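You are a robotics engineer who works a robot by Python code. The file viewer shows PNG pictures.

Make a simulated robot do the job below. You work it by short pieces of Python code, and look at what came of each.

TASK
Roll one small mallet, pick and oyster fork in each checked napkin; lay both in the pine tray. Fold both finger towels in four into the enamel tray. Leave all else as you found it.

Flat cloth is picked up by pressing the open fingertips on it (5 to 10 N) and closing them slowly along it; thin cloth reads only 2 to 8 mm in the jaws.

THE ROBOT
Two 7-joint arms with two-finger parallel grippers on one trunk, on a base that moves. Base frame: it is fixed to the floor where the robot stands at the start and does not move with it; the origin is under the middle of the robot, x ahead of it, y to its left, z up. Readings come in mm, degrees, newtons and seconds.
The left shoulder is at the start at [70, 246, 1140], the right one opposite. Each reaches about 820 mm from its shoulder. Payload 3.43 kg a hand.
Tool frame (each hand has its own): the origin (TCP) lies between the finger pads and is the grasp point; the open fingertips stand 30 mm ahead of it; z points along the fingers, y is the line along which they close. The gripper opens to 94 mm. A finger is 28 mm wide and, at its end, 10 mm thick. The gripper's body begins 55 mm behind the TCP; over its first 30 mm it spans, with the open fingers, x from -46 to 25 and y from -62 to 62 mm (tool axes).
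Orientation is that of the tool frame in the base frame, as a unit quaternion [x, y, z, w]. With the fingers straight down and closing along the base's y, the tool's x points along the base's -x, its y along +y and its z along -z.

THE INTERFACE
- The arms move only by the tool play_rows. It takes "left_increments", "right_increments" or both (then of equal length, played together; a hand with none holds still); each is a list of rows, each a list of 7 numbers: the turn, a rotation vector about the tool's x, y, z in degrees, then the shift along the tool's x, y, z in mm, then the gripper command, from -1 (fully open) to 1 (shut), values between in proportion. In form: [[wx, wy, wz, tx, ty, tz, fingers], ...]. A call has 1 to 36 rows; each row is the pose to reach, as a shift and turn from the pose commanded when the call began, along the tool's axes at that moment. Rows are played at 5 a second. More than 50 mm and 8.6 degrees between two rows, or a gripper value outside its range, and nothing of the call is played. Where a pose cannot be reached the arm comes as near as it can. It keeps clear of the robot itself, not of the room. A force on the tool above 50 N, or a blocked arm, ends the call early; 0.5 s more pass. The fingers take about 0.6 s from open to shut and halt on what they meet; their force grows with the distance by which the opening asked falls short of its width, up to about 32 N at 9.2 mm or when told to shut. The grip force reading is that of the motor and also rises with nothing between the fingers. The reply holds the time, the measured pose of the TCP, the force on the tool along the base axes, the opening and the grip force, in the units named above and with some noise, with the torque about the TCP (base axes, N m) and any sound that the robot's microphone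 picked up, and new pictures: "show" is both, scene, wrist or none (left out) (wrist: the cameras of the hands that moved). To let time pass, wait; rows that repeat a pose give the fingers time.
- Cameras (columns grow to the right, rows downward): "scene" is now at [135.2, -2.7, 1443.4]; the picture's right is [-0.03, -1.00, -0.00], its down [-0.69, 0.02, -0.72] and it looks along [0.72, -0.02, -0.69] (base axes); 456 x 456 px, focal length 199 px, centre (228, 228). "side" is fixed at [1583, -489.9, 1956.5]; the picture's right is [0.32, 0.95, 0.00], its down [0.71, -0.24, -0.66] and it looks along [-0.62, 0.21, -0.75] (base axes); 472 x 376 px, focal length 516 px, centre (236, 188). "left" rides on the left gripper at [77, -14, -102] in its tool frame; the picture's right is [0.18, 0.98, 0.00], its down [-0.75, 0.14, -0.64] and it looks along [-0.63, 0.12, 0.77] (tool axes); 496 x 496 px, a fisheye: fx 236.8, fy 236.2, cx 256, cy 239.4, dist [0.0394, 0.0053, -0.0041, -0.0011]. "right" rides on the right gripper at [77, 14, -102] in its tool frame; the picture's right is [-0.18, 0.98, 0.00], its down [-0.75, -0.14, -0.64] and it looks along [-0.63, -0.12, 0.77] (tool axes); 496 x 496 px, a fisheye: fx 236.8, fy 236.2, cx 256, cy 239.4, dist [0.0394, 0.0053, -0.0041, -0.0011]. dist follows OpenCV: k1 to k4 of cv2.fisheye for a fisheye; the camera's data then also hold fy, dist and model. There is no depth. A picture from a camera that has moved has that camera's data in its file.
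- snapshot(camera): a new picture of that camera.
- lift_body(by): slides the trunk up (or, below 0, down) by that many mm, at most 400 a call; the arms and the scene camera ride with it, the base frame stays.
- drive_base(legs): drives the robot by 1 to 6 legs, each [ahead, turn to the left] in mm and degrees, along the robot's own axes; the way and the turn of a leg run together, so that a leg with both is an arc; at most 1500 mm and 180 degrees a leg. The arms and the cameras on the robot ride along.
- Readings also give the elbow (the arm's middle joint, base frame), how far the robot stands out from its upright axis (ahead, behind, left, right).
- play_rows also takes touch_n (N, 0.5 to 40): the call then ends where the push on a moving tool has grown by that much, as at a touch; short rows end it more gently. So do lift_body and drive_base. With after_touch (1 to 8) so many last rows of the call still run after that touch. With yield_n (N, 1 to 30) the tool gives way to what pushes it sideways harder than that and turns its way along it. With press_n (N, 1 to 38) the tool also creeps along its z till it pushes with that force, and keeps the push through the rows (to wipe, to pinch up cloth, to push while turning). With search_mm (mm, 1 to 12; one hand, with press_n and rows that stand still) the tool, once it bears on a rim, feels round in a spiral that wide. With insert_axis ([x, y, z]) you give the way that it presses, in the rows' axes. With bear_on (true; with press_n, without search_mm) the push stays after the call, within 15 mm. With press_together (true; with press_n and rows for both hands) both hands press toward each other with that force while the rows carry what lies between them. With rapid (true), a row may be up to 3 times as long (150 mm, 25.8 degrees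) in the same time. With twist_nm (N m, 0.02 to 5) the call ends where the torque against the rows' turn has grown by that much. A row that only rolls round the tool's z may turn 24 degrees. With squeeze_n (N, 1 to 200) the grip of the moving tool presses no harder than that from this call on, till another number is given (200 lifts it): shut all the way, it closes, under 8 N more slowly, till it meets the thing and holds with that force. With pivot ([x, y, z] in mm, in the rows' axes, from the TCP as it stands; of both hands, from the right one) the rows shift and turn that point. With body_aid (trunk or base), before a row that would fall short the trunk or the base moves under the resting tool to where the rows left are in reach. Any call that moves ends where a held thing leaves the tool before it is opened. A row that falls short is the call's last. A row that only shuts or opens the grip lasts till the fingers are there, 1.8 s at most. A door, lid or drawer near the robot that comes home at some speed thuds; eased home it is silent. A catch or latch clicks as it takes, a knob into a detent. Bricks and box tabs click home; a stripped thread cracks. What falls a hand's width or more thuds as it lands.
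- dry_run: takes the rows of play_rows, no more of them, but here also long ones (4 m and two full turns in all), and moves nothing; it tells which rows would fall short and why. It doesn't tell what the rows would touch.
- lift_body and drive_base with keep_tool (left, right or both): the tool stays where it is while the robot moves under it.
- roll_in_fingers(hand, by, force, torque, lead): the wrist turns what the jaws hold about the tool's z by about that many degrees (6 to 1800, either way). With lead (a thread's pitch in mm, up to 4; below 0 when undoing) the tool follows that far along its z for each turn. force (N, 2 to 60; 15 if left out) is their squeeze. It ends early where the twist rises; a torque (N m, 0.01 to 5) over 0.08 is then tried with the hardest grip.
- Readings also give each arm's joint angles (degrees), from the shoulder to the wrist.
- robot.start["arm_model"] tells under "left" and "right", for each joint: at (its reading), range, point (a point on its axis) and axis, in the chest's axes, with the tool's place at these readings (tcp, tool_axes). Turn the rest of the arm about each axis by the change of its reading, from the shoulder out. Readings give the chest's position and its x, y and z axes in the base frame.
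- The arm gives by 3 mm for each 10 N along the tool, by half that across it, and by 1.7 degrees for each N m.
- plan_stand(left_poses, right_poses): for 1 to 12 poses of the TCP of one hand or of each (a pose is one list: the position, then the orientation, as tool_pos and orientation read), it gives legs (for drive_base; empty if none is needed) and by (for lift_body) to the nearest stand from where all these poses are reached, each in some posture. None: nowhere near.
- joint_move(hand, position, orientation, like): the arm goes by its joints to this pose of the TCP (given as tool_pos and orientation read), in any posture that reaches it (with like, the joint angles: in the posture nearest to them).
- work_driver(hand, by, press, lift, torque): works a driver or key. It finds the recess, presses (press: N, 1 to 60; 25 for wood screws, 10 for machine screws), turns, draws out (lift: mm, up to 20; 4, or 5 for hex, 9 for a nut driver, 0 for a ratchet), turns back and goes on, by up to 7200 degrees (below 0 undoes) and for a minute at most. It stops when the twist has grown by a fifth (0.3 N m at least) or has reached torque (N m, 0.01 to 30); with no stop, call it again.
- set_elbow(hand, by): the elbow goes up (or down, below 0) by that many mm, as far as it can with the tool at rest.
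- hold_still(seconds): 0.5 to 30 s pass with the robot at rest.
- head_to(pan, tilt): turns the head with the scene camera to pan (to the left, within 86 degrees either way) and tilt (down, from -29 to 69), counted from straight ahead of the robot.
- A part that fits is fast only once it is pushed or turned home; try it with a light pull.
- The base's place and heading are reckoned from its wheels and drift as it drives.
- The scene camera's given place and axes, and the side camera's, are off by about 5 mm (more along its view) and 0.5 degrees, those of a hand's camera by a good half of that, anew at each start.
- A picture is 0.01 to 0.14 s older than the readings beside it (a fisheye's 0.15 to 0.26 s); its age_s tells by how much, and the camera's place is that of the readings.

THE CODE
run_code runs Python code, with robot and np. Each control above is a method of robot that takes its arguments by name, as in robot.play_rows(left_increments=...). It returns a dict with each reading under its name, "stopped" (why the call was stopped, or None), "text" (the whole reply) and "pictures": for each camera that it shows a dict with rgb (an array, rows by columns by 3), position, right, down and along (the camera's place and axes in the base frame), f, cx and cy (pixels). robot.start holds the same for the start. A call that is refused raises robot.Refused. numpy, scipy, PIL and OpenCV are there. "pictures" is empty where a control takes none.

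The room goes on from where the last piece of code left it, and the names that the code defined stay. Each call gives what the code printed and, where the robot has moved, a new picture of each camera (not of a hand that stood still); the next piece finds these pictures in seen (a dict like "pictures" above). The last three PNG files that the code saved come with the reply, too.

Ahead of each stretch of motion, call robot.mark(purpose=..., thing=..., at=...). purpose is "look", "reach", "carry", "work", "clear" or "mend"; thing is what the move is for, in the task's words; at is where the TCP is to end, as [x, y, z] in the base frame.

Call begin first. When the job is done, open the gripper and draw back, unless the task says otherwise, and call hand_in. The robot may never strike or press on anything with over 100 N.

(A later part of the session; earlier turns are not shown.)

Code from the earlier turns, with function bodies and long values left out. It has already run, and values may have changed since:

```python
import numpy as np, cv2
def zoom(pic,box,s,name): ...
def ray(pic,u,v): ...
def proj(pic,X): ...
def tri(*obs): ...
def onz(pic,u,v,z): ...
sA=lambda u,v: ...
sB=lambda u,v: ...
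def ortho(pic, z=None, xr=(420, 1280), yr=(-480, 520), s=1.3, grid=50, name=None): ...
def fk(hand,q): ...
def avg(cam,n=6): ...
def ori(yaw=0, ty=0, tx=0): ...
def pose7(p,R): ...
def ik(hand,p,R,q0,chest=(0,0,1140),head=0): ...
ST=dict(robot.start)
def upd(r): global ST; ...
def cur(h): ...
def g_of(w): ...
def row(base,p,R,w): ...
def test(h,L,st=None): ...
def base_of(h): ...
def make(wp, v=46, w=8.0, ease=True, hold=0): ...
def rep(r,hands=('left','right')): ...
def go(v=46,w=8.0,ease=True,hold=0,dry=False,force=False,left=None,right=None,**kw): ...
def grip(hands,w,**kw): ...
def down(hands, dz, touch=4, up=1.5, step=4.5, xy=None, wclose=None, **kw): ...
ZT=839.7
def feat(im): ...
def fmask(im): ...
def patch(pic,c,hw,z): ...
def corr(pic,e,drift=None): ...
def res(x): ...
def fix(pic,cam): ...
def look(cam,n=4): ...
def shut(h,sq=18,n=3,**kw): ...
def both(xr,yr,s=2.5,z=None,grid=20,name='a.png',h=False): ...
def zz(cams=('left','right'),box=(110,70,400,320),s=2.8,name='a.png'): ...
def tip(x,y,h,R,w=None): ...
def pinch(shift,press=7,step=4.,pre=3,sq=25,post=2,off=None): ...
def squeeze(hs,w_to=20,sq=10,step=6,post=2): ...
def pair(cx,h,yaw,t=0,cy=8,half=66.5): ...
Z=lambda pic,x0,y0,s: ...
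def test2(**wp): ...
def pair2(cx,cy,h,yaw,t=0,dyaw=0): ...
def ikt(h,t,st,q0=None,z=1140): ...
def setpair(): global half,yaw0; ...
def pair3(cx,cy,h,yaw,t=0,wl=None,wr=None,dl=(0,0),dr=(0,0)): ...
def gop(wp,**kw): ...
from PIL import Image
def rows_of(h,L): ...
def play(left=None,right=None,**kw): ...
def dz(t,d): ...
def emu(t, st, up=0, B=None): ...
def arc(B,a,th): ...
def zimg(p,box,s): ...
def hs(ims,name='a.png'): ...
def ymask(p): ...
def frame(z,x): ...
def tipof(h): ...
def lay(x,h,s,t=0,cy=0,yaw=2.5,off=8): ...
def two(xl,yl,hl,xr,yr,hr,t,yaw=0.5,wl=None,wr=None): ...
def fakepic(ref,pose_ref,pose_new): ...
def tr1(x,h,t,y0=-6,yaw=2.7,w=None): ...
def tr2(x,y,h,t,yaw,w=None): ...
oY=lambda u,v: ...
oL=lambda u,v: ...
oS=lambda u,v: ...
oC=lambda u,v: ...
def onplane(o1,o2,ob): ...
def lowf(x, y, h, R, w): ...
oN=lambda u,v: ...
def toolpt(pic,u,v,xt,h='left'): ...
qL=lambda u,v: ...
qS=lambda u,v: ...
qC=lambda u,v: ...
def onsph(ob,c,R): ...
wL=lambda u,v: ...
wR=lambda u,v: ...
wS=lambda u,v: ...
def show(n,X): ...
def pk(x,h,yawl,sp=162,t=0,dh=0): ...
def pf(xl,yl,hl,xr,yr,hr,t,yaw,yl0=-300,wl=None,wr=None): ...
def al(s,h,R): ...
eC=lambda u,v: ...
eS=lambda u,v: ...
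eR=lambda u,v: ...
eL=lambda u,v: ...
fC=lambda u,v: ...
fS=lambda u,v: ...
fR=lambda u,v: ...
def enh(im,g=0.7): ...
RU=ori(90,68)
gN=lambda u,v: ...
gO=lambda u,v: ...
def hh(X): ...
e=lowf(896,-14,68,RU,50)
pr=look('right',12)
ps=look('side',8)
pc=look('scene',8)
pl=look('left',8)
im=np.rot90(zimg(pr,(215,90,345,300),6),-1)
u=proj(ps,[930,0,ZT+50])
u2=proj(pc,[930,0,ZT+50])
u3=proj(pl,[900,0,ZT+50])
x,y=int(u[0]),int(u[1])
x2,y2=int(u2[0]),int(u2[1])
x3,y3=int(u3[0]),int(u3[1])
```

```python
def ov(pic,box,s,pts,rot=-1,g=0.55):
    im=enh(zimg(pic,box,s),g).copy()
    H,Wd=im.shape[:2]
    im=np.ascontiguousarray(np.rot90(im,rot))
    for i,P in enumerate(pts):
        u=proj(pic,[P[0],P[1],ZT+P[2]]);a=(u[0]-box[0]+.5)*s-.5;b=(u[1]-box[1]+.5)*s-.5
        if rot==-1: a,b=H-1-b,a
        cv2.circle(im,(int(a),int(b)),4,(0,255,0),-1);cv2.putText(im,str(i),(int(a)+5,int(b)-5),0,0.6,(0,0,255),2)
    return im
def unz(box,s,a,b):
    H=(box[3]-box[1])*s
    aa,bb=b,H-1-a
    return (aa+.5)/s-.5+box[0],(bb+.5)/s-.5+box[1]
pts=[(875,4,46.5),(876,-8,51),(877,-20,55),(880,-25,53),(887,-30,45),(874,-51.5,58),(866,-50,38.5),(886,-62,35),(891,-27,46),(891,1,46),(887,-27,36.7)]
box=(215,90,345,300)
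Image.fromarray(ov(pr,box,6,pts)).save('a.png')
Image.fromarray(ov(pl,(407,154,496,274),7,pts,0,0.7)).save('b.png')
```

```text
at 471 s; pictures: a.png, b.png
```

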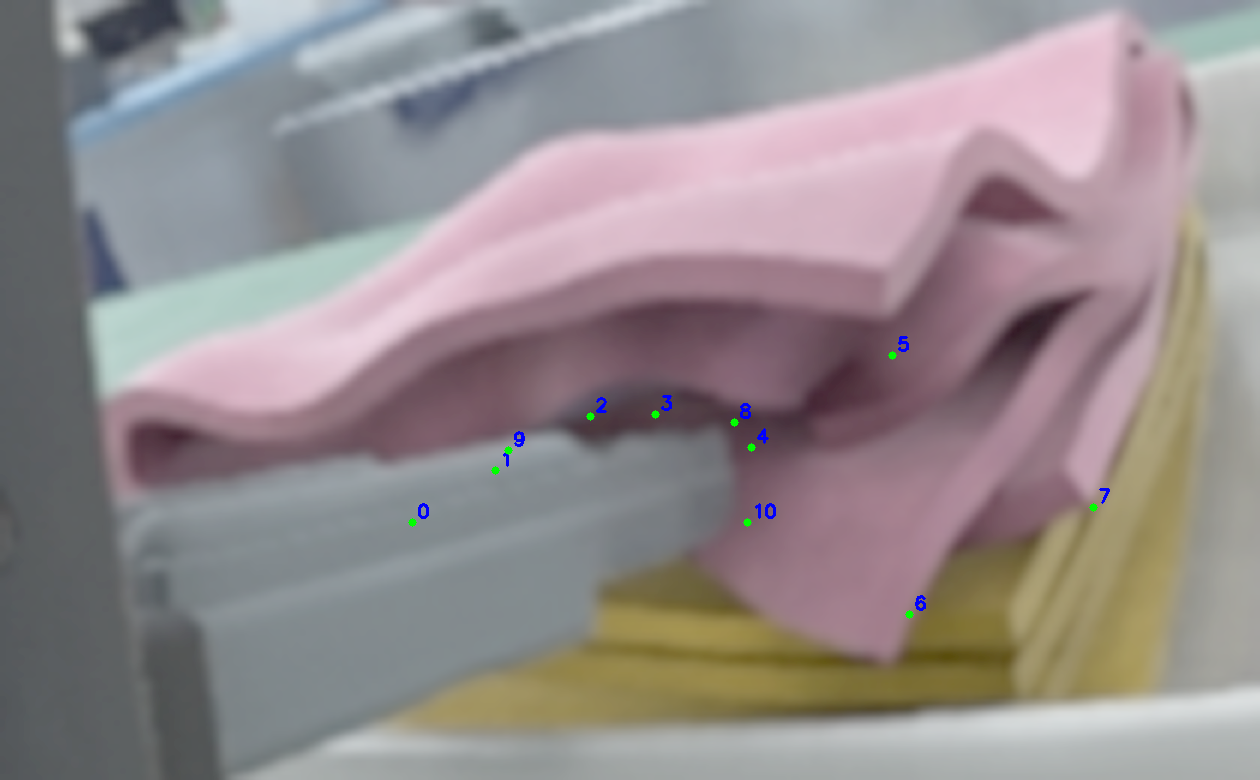

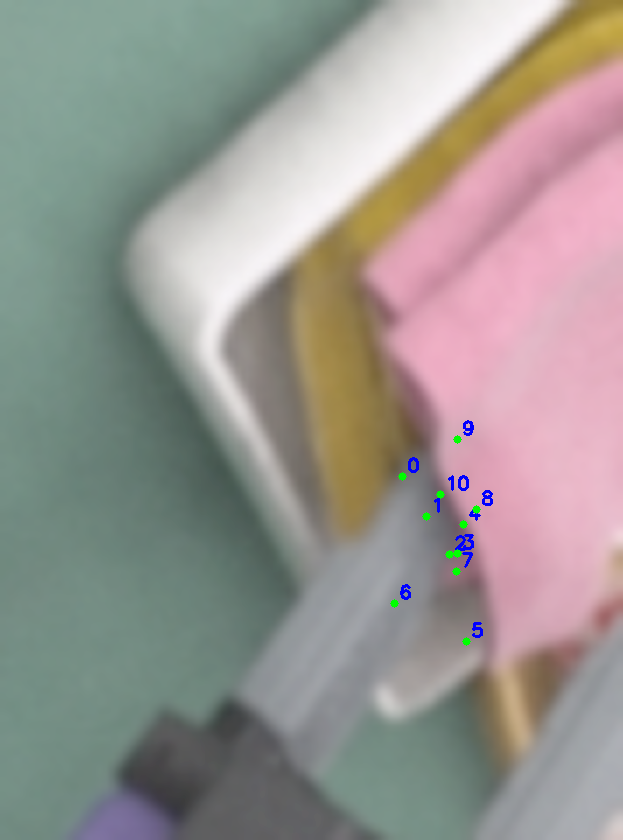

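```python
r=go(right=[lowf(893,-16,55,RU,50),lowf(897,-17,70,RU,50)],v=8,touch_n=6)
def views(box=(185,70,345,300),s=5):
    global pr,pl,ps
    pr=look('right',10); pl=look('left',6); ps=look('side',6)
    Image.fromarray(enh(np.ascontiguousarray(np.rot90(zimg(pr,box,s),-1)),0.55)).save('a.png')
    u=proj(ps,[930,0,ZT+50]);x,y=int(u[0]),int(u[1])
    hs([zimg(ps,(x-50,y-50,x+50,y+45),6),enh(zimg(pl,(420,150,496,274),5))],'b.png')
views()
```

```text
t 472.9 stopped None
  right [878.8 -16.8 944.1] z [ 0.93  0.01 -0.37] y [-0.37  0.   -0.93] F [0.1, -0.5, -0.4] w 50.2 gf 0.2 q [ 125.   -7.   35.  106. -122.  -72.   74.]
  > right joints allow a turn about the tool's z of: [160.0, -40.0]
at 473 s; pictures: scene, right, side, a.png, b.png
```

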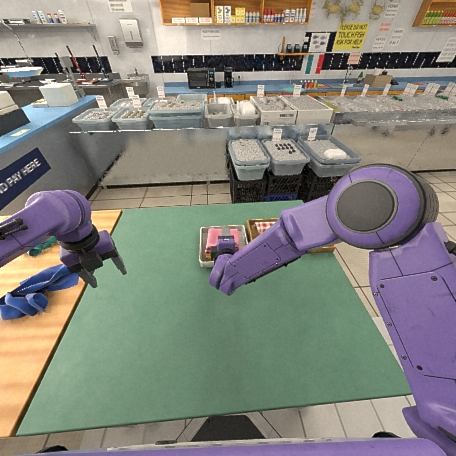

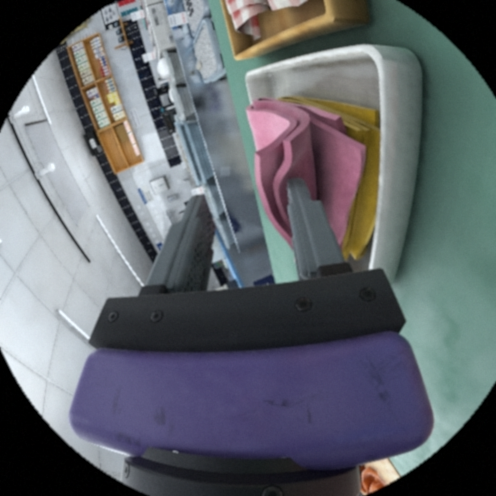

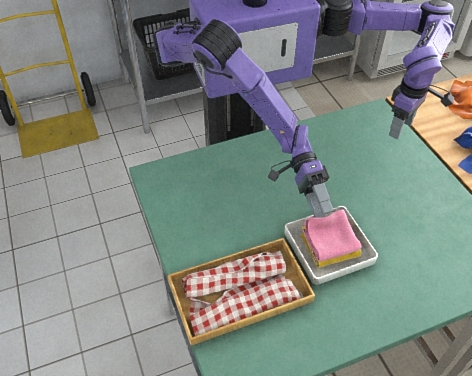

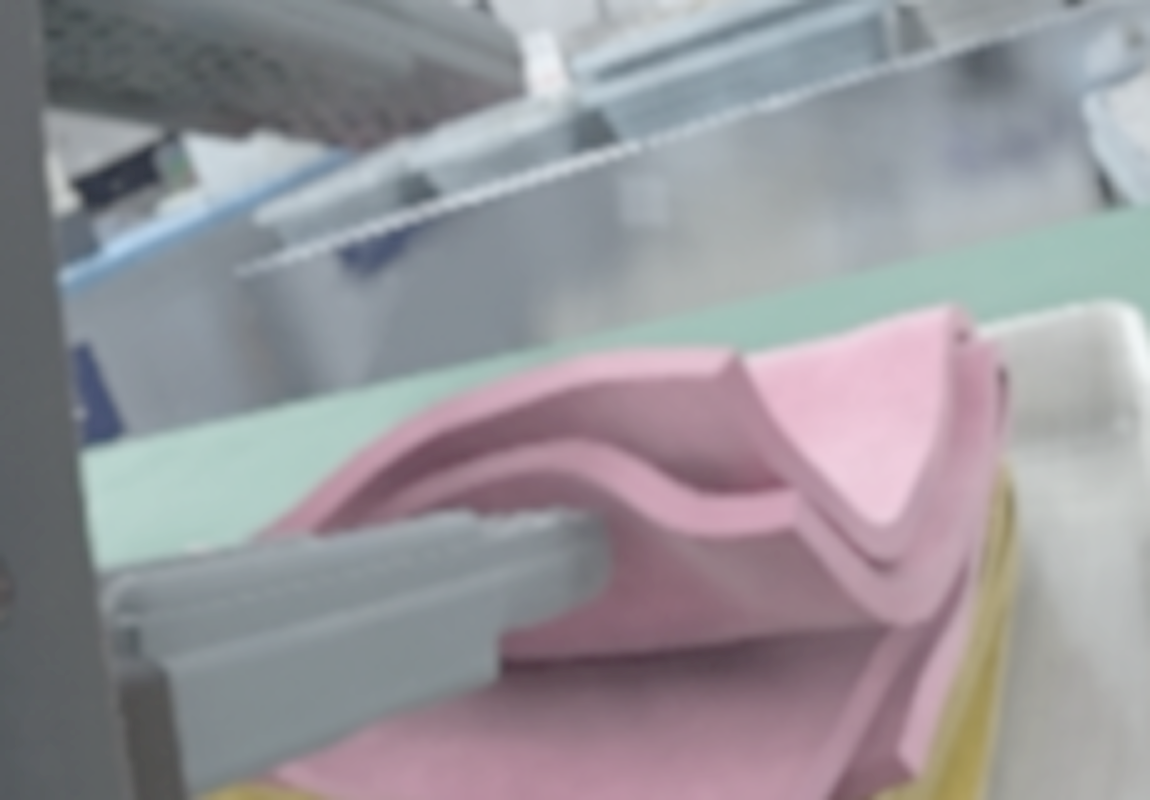

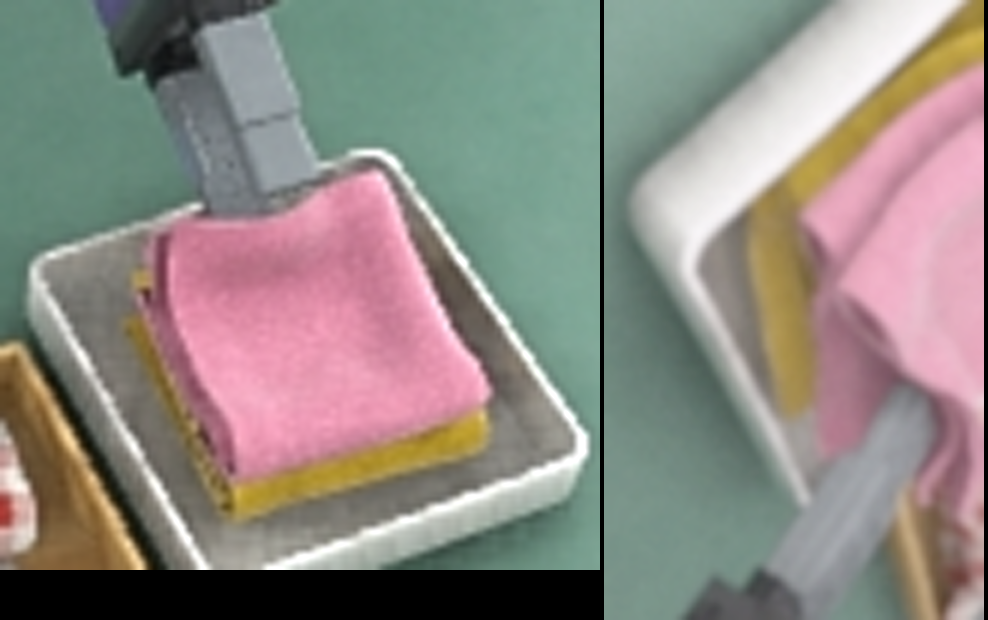

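```python
e=lowf(835,-17,62,RU,50)
robot.mark(purpose="clear",thing="pink finger towel",at=[float(v) for v in e[0].round()])
r=go(right=[lowf(886,-17,59,RU,50),lowf(868,-17,52,RU,50),e],v=9,touch_n=6)
views(box=(185,50,355,280),s=5)
```

```text
t 476.4 stopped None
  right [816.8 -16.7 936.5] z [ 0.93 -0.01 -0.37] y [-0.37 -0.   -0.93] F [0.2, 0.1, 0.1] w 50.2 gf 0.1 q [ 127.   -9.   38.  116. -116.  -83.   83.]
  > right joints allow a turn about the tool's z of: [150.0, -40.0]
at 476 s; pictures: scene, right, side, a.png, b.png
```

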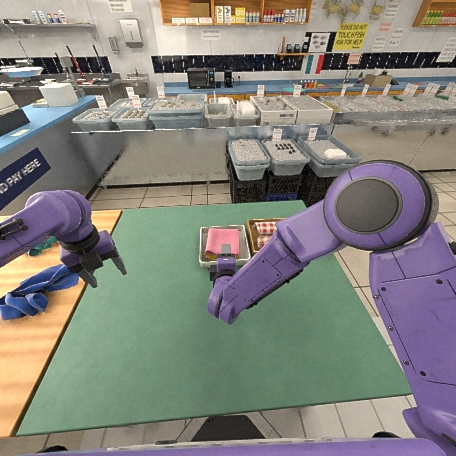

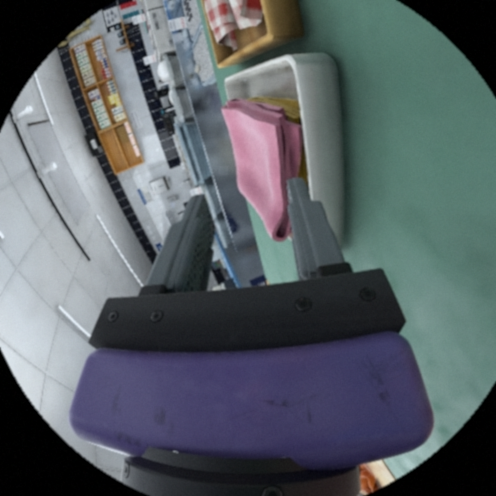

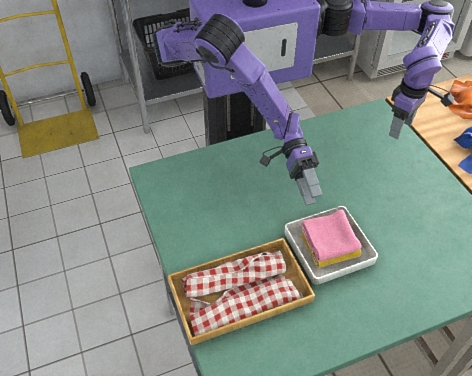

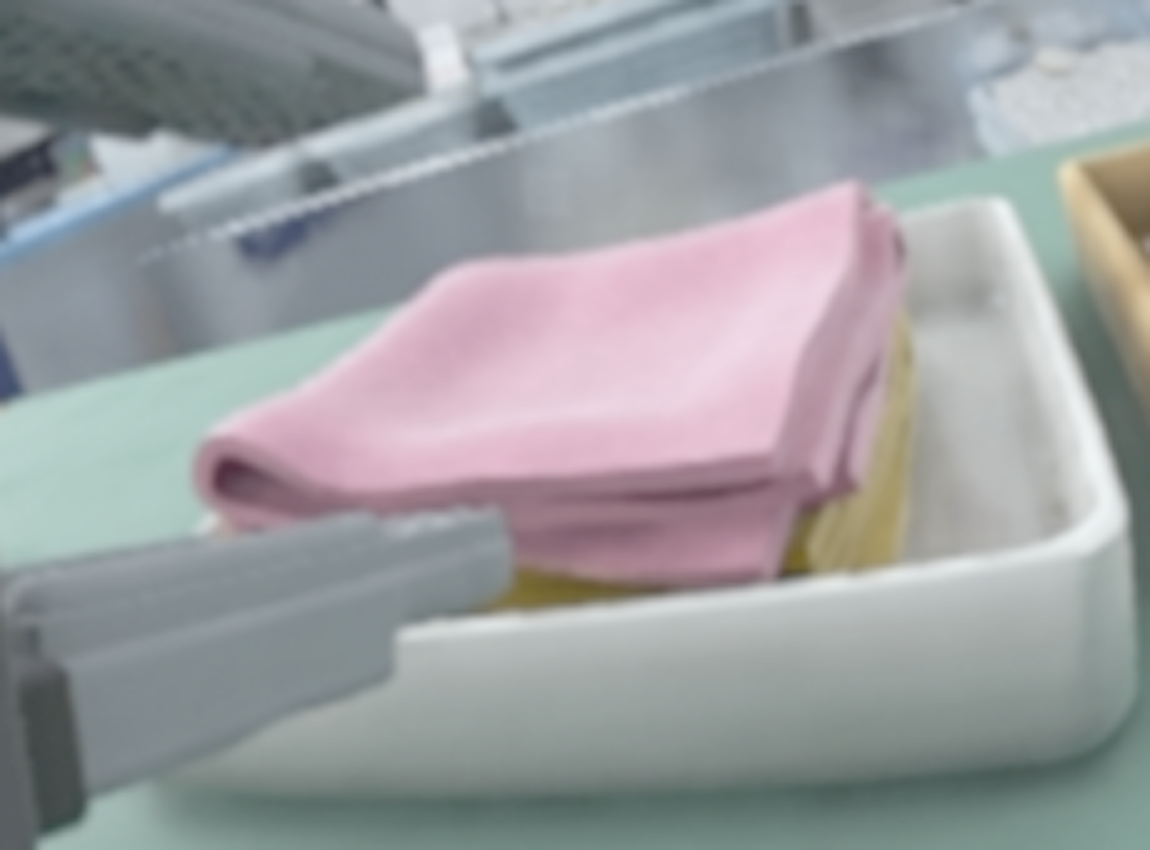

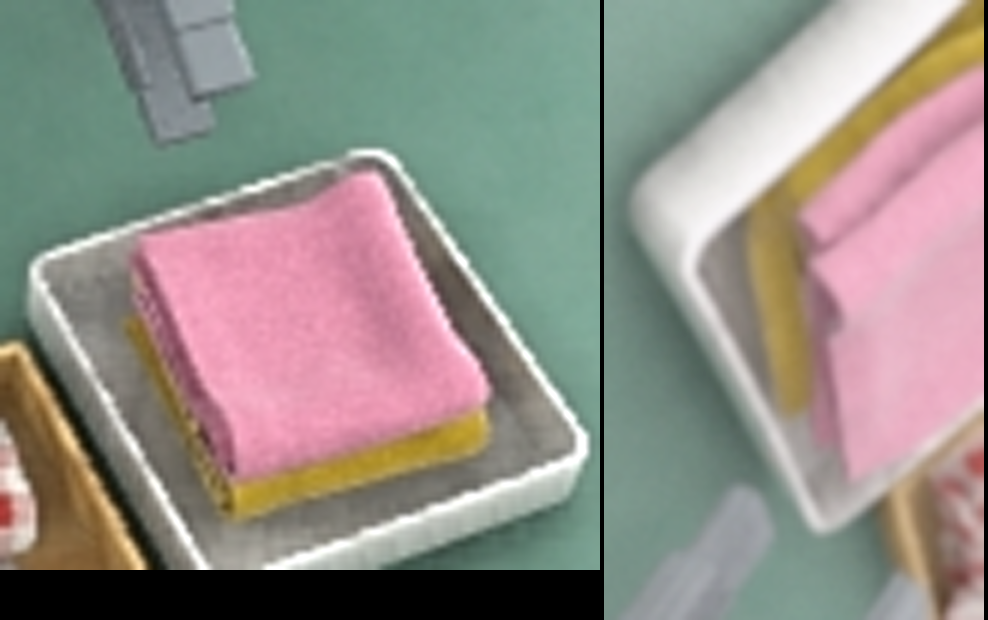

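```python
e=tip(750,-120,140,ori(90),94)
robot.mark(purpose="clear",thing="finger towels in the enamel tray",at=[float(v) for v in e[0].round()])
r=go(right=[e],v=40)
pr=look('right',8); ps=look('side',10); pc=look('scene',10)
Image.fromarray(zimg(ps,(160,195,390,350),5)).save('a.png')
Image.fromarray(zimg(pr,(0,0,496,496),2)).save('b.png')
Image.fromarray(zimg(pc,(0,170,456,456),2.5)).save('c.png')
```

```text
t 479.0 stopped None
  right [ 750.  -120.6 1009.8] z [-0.    0.01 -1.  ] y [-1.   -0.01 -0.  ] F [0.3, -1.3, 0.2] w 92.3 gf 0.2 q [138.  29.  47. 110. -32. -77. -11.]
  > right joints allow a turn about the tool's z of: [220.0, -220.0]
at 479 s; pictures: scene, right, side, a.png, b.png, c.png
```

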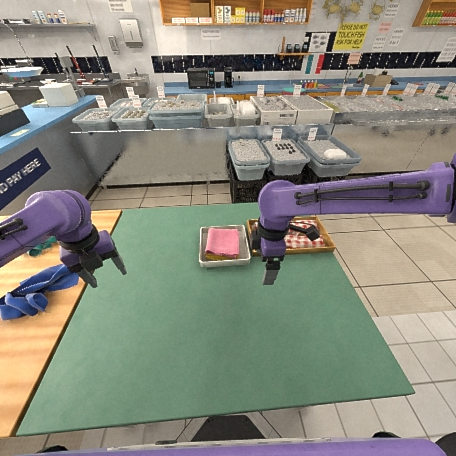

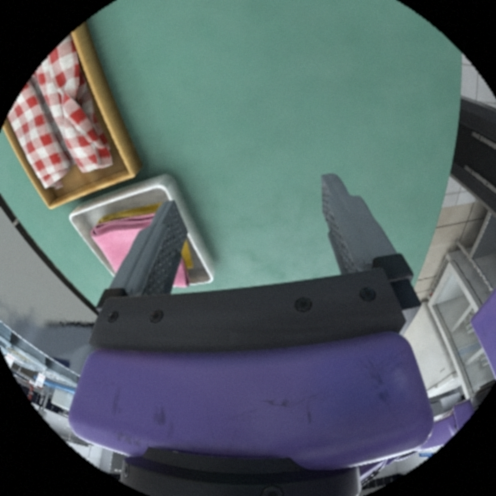

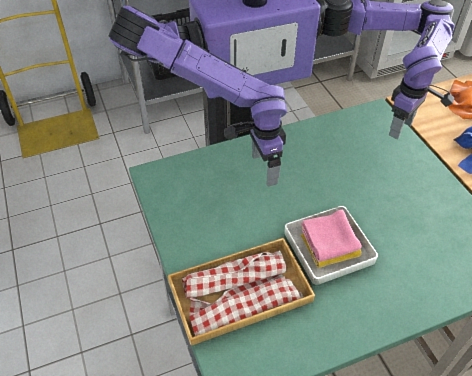

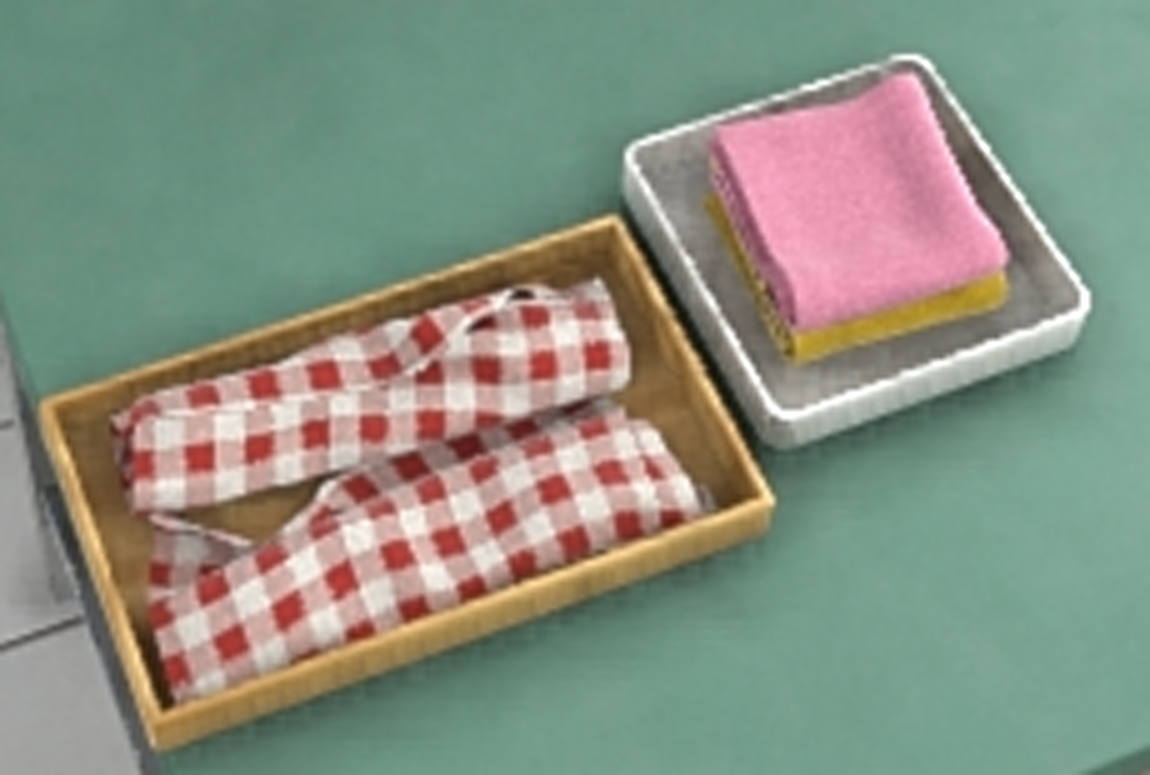

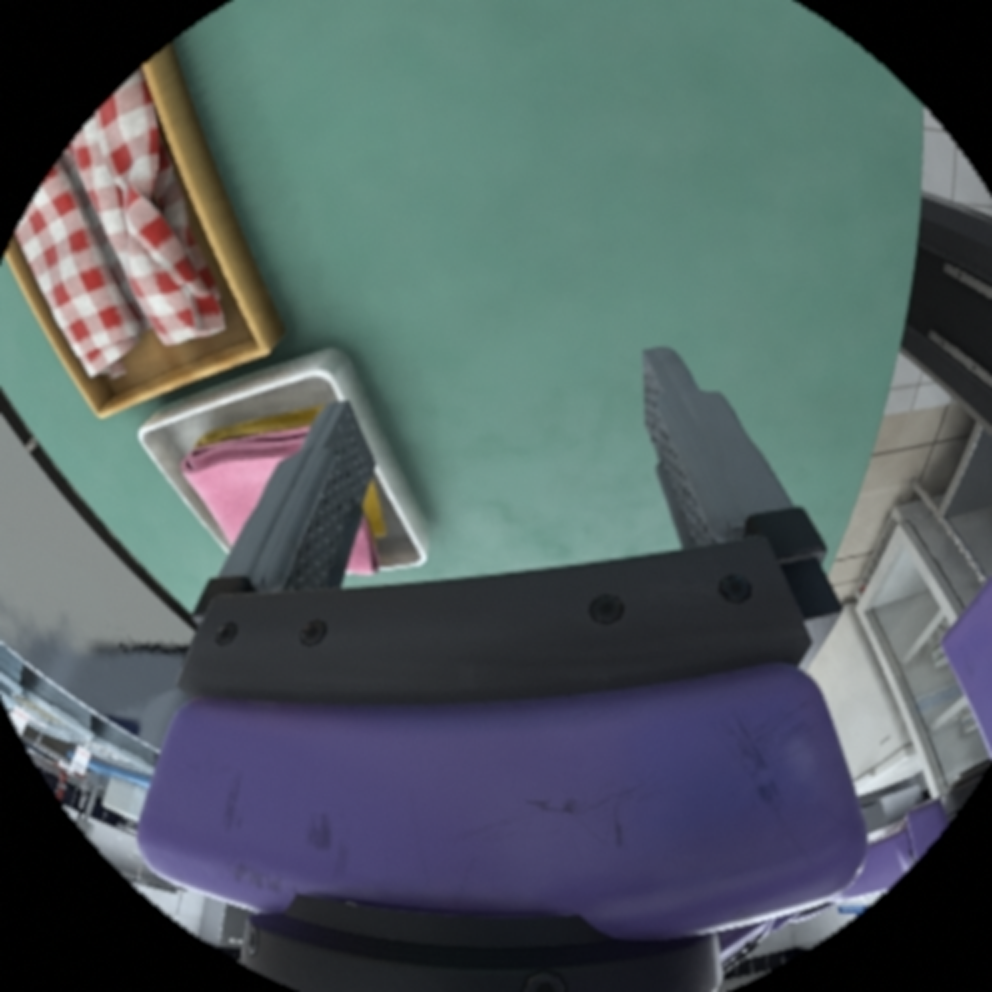

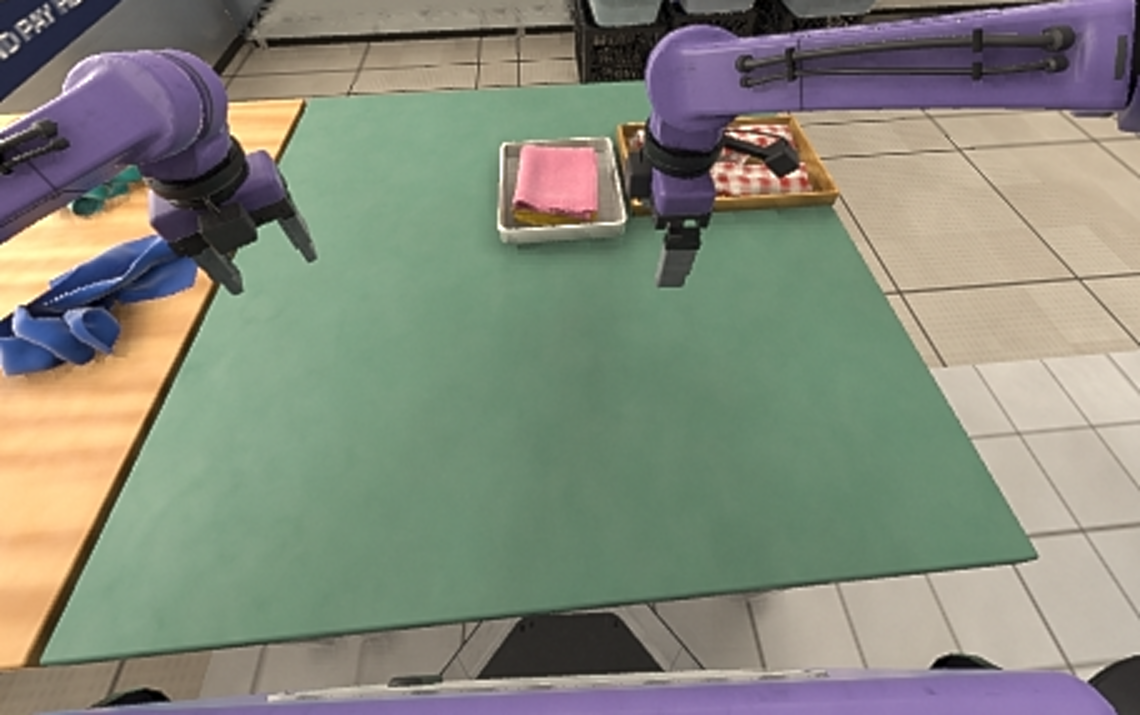

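```python
p0=robot.start['pictures']['side']['rgb'] if 'side' in robot.start['pictures'] else None
print(list(robot.start['pictures']))
if p0 is not None:
    hs([cv2.resize(p0,None,fx=1.7,fy=1.7,interpolation=cv2.INTER_CUBIC),cv2.resize(ps['rgb'],None,fx=1.7,fy=1.7,interpolation=cv2.INTER_CUBIC)],'a.png')
pl=look('left',4)
hs([cv2.resize(robot.start['pictures']['scene']['rgb'],None,fx=1.6,fy=1.6),cv2.resize(pl['rgb'],None,fx=1.5,fy=1.5)],'b.png')
print(ST['left_opening'] if 'left_opening' in ST else [k for k in ST])
```

```text
['scene', 'right', 'left', 'side']
['stopped', 'text', 't', 'left_tool_pos', 'left_orientation', 'left_contact_force', 'left_moment', 'left_grip_width', 'left_grip_force', 'left_joint angles', 'left_elbow', 'right_tool_pos', 'right_orientation', 'right_contact_force', 'right_moment', 'right_grip_width', 'right_grip_force', 'right_joint angles', 'right_elbow', 'trunk travel left (down, up)', 'robot x, y, heading', 'stands out', 'chest position', 'chest axes', 'head pan, tilt', 'pictures', 'arm_model', "right joints allow a turn about the tool's z of", 'stopped in row 7 (right hand)', 'left_mean force', 'right_mean force', "left joints allow a turn about the tool's z of", 'stopped in row 10 (left hand)', 'stopped in row 4 (right hand)', 'stopped in row 3 (right hand)']
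at 479 s; pictures: a.png, b.png
```

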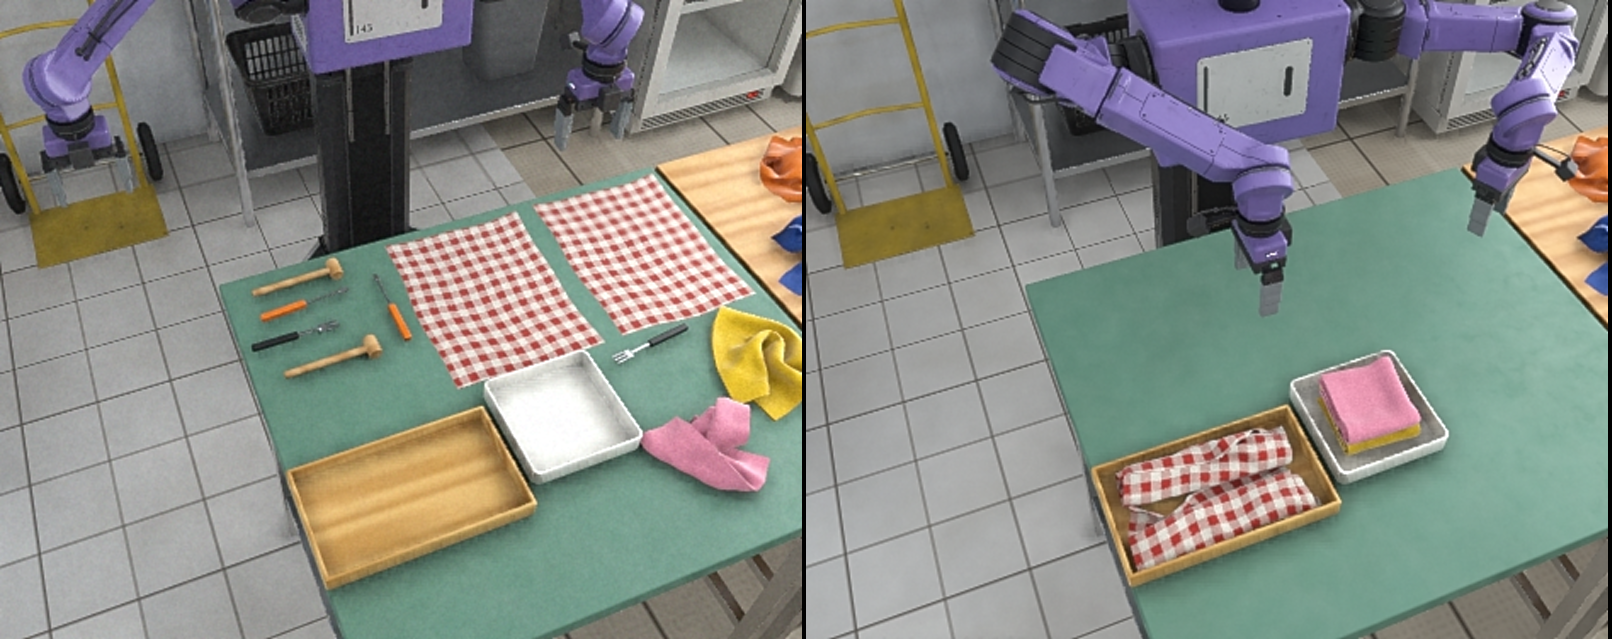

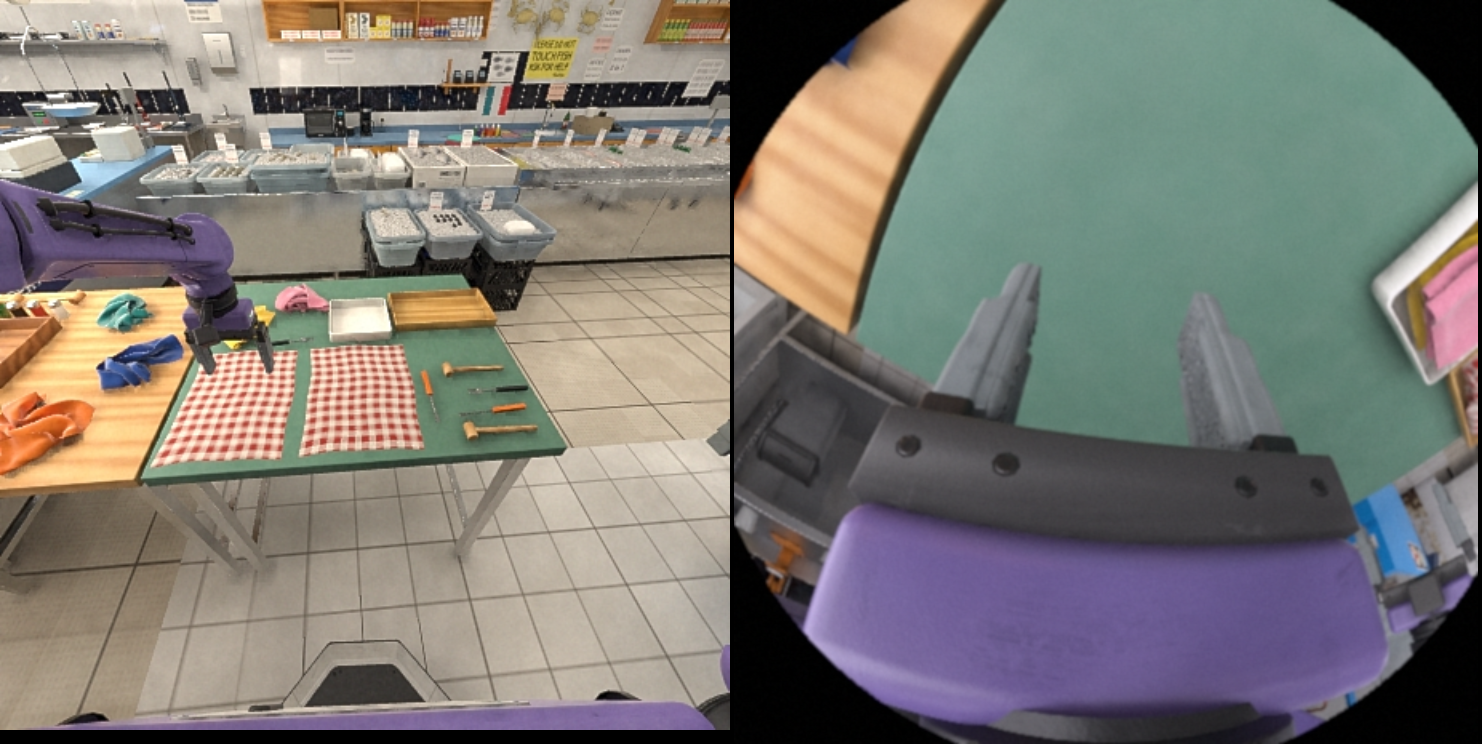

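Request:
hand_in()

```text
Handed in.
```

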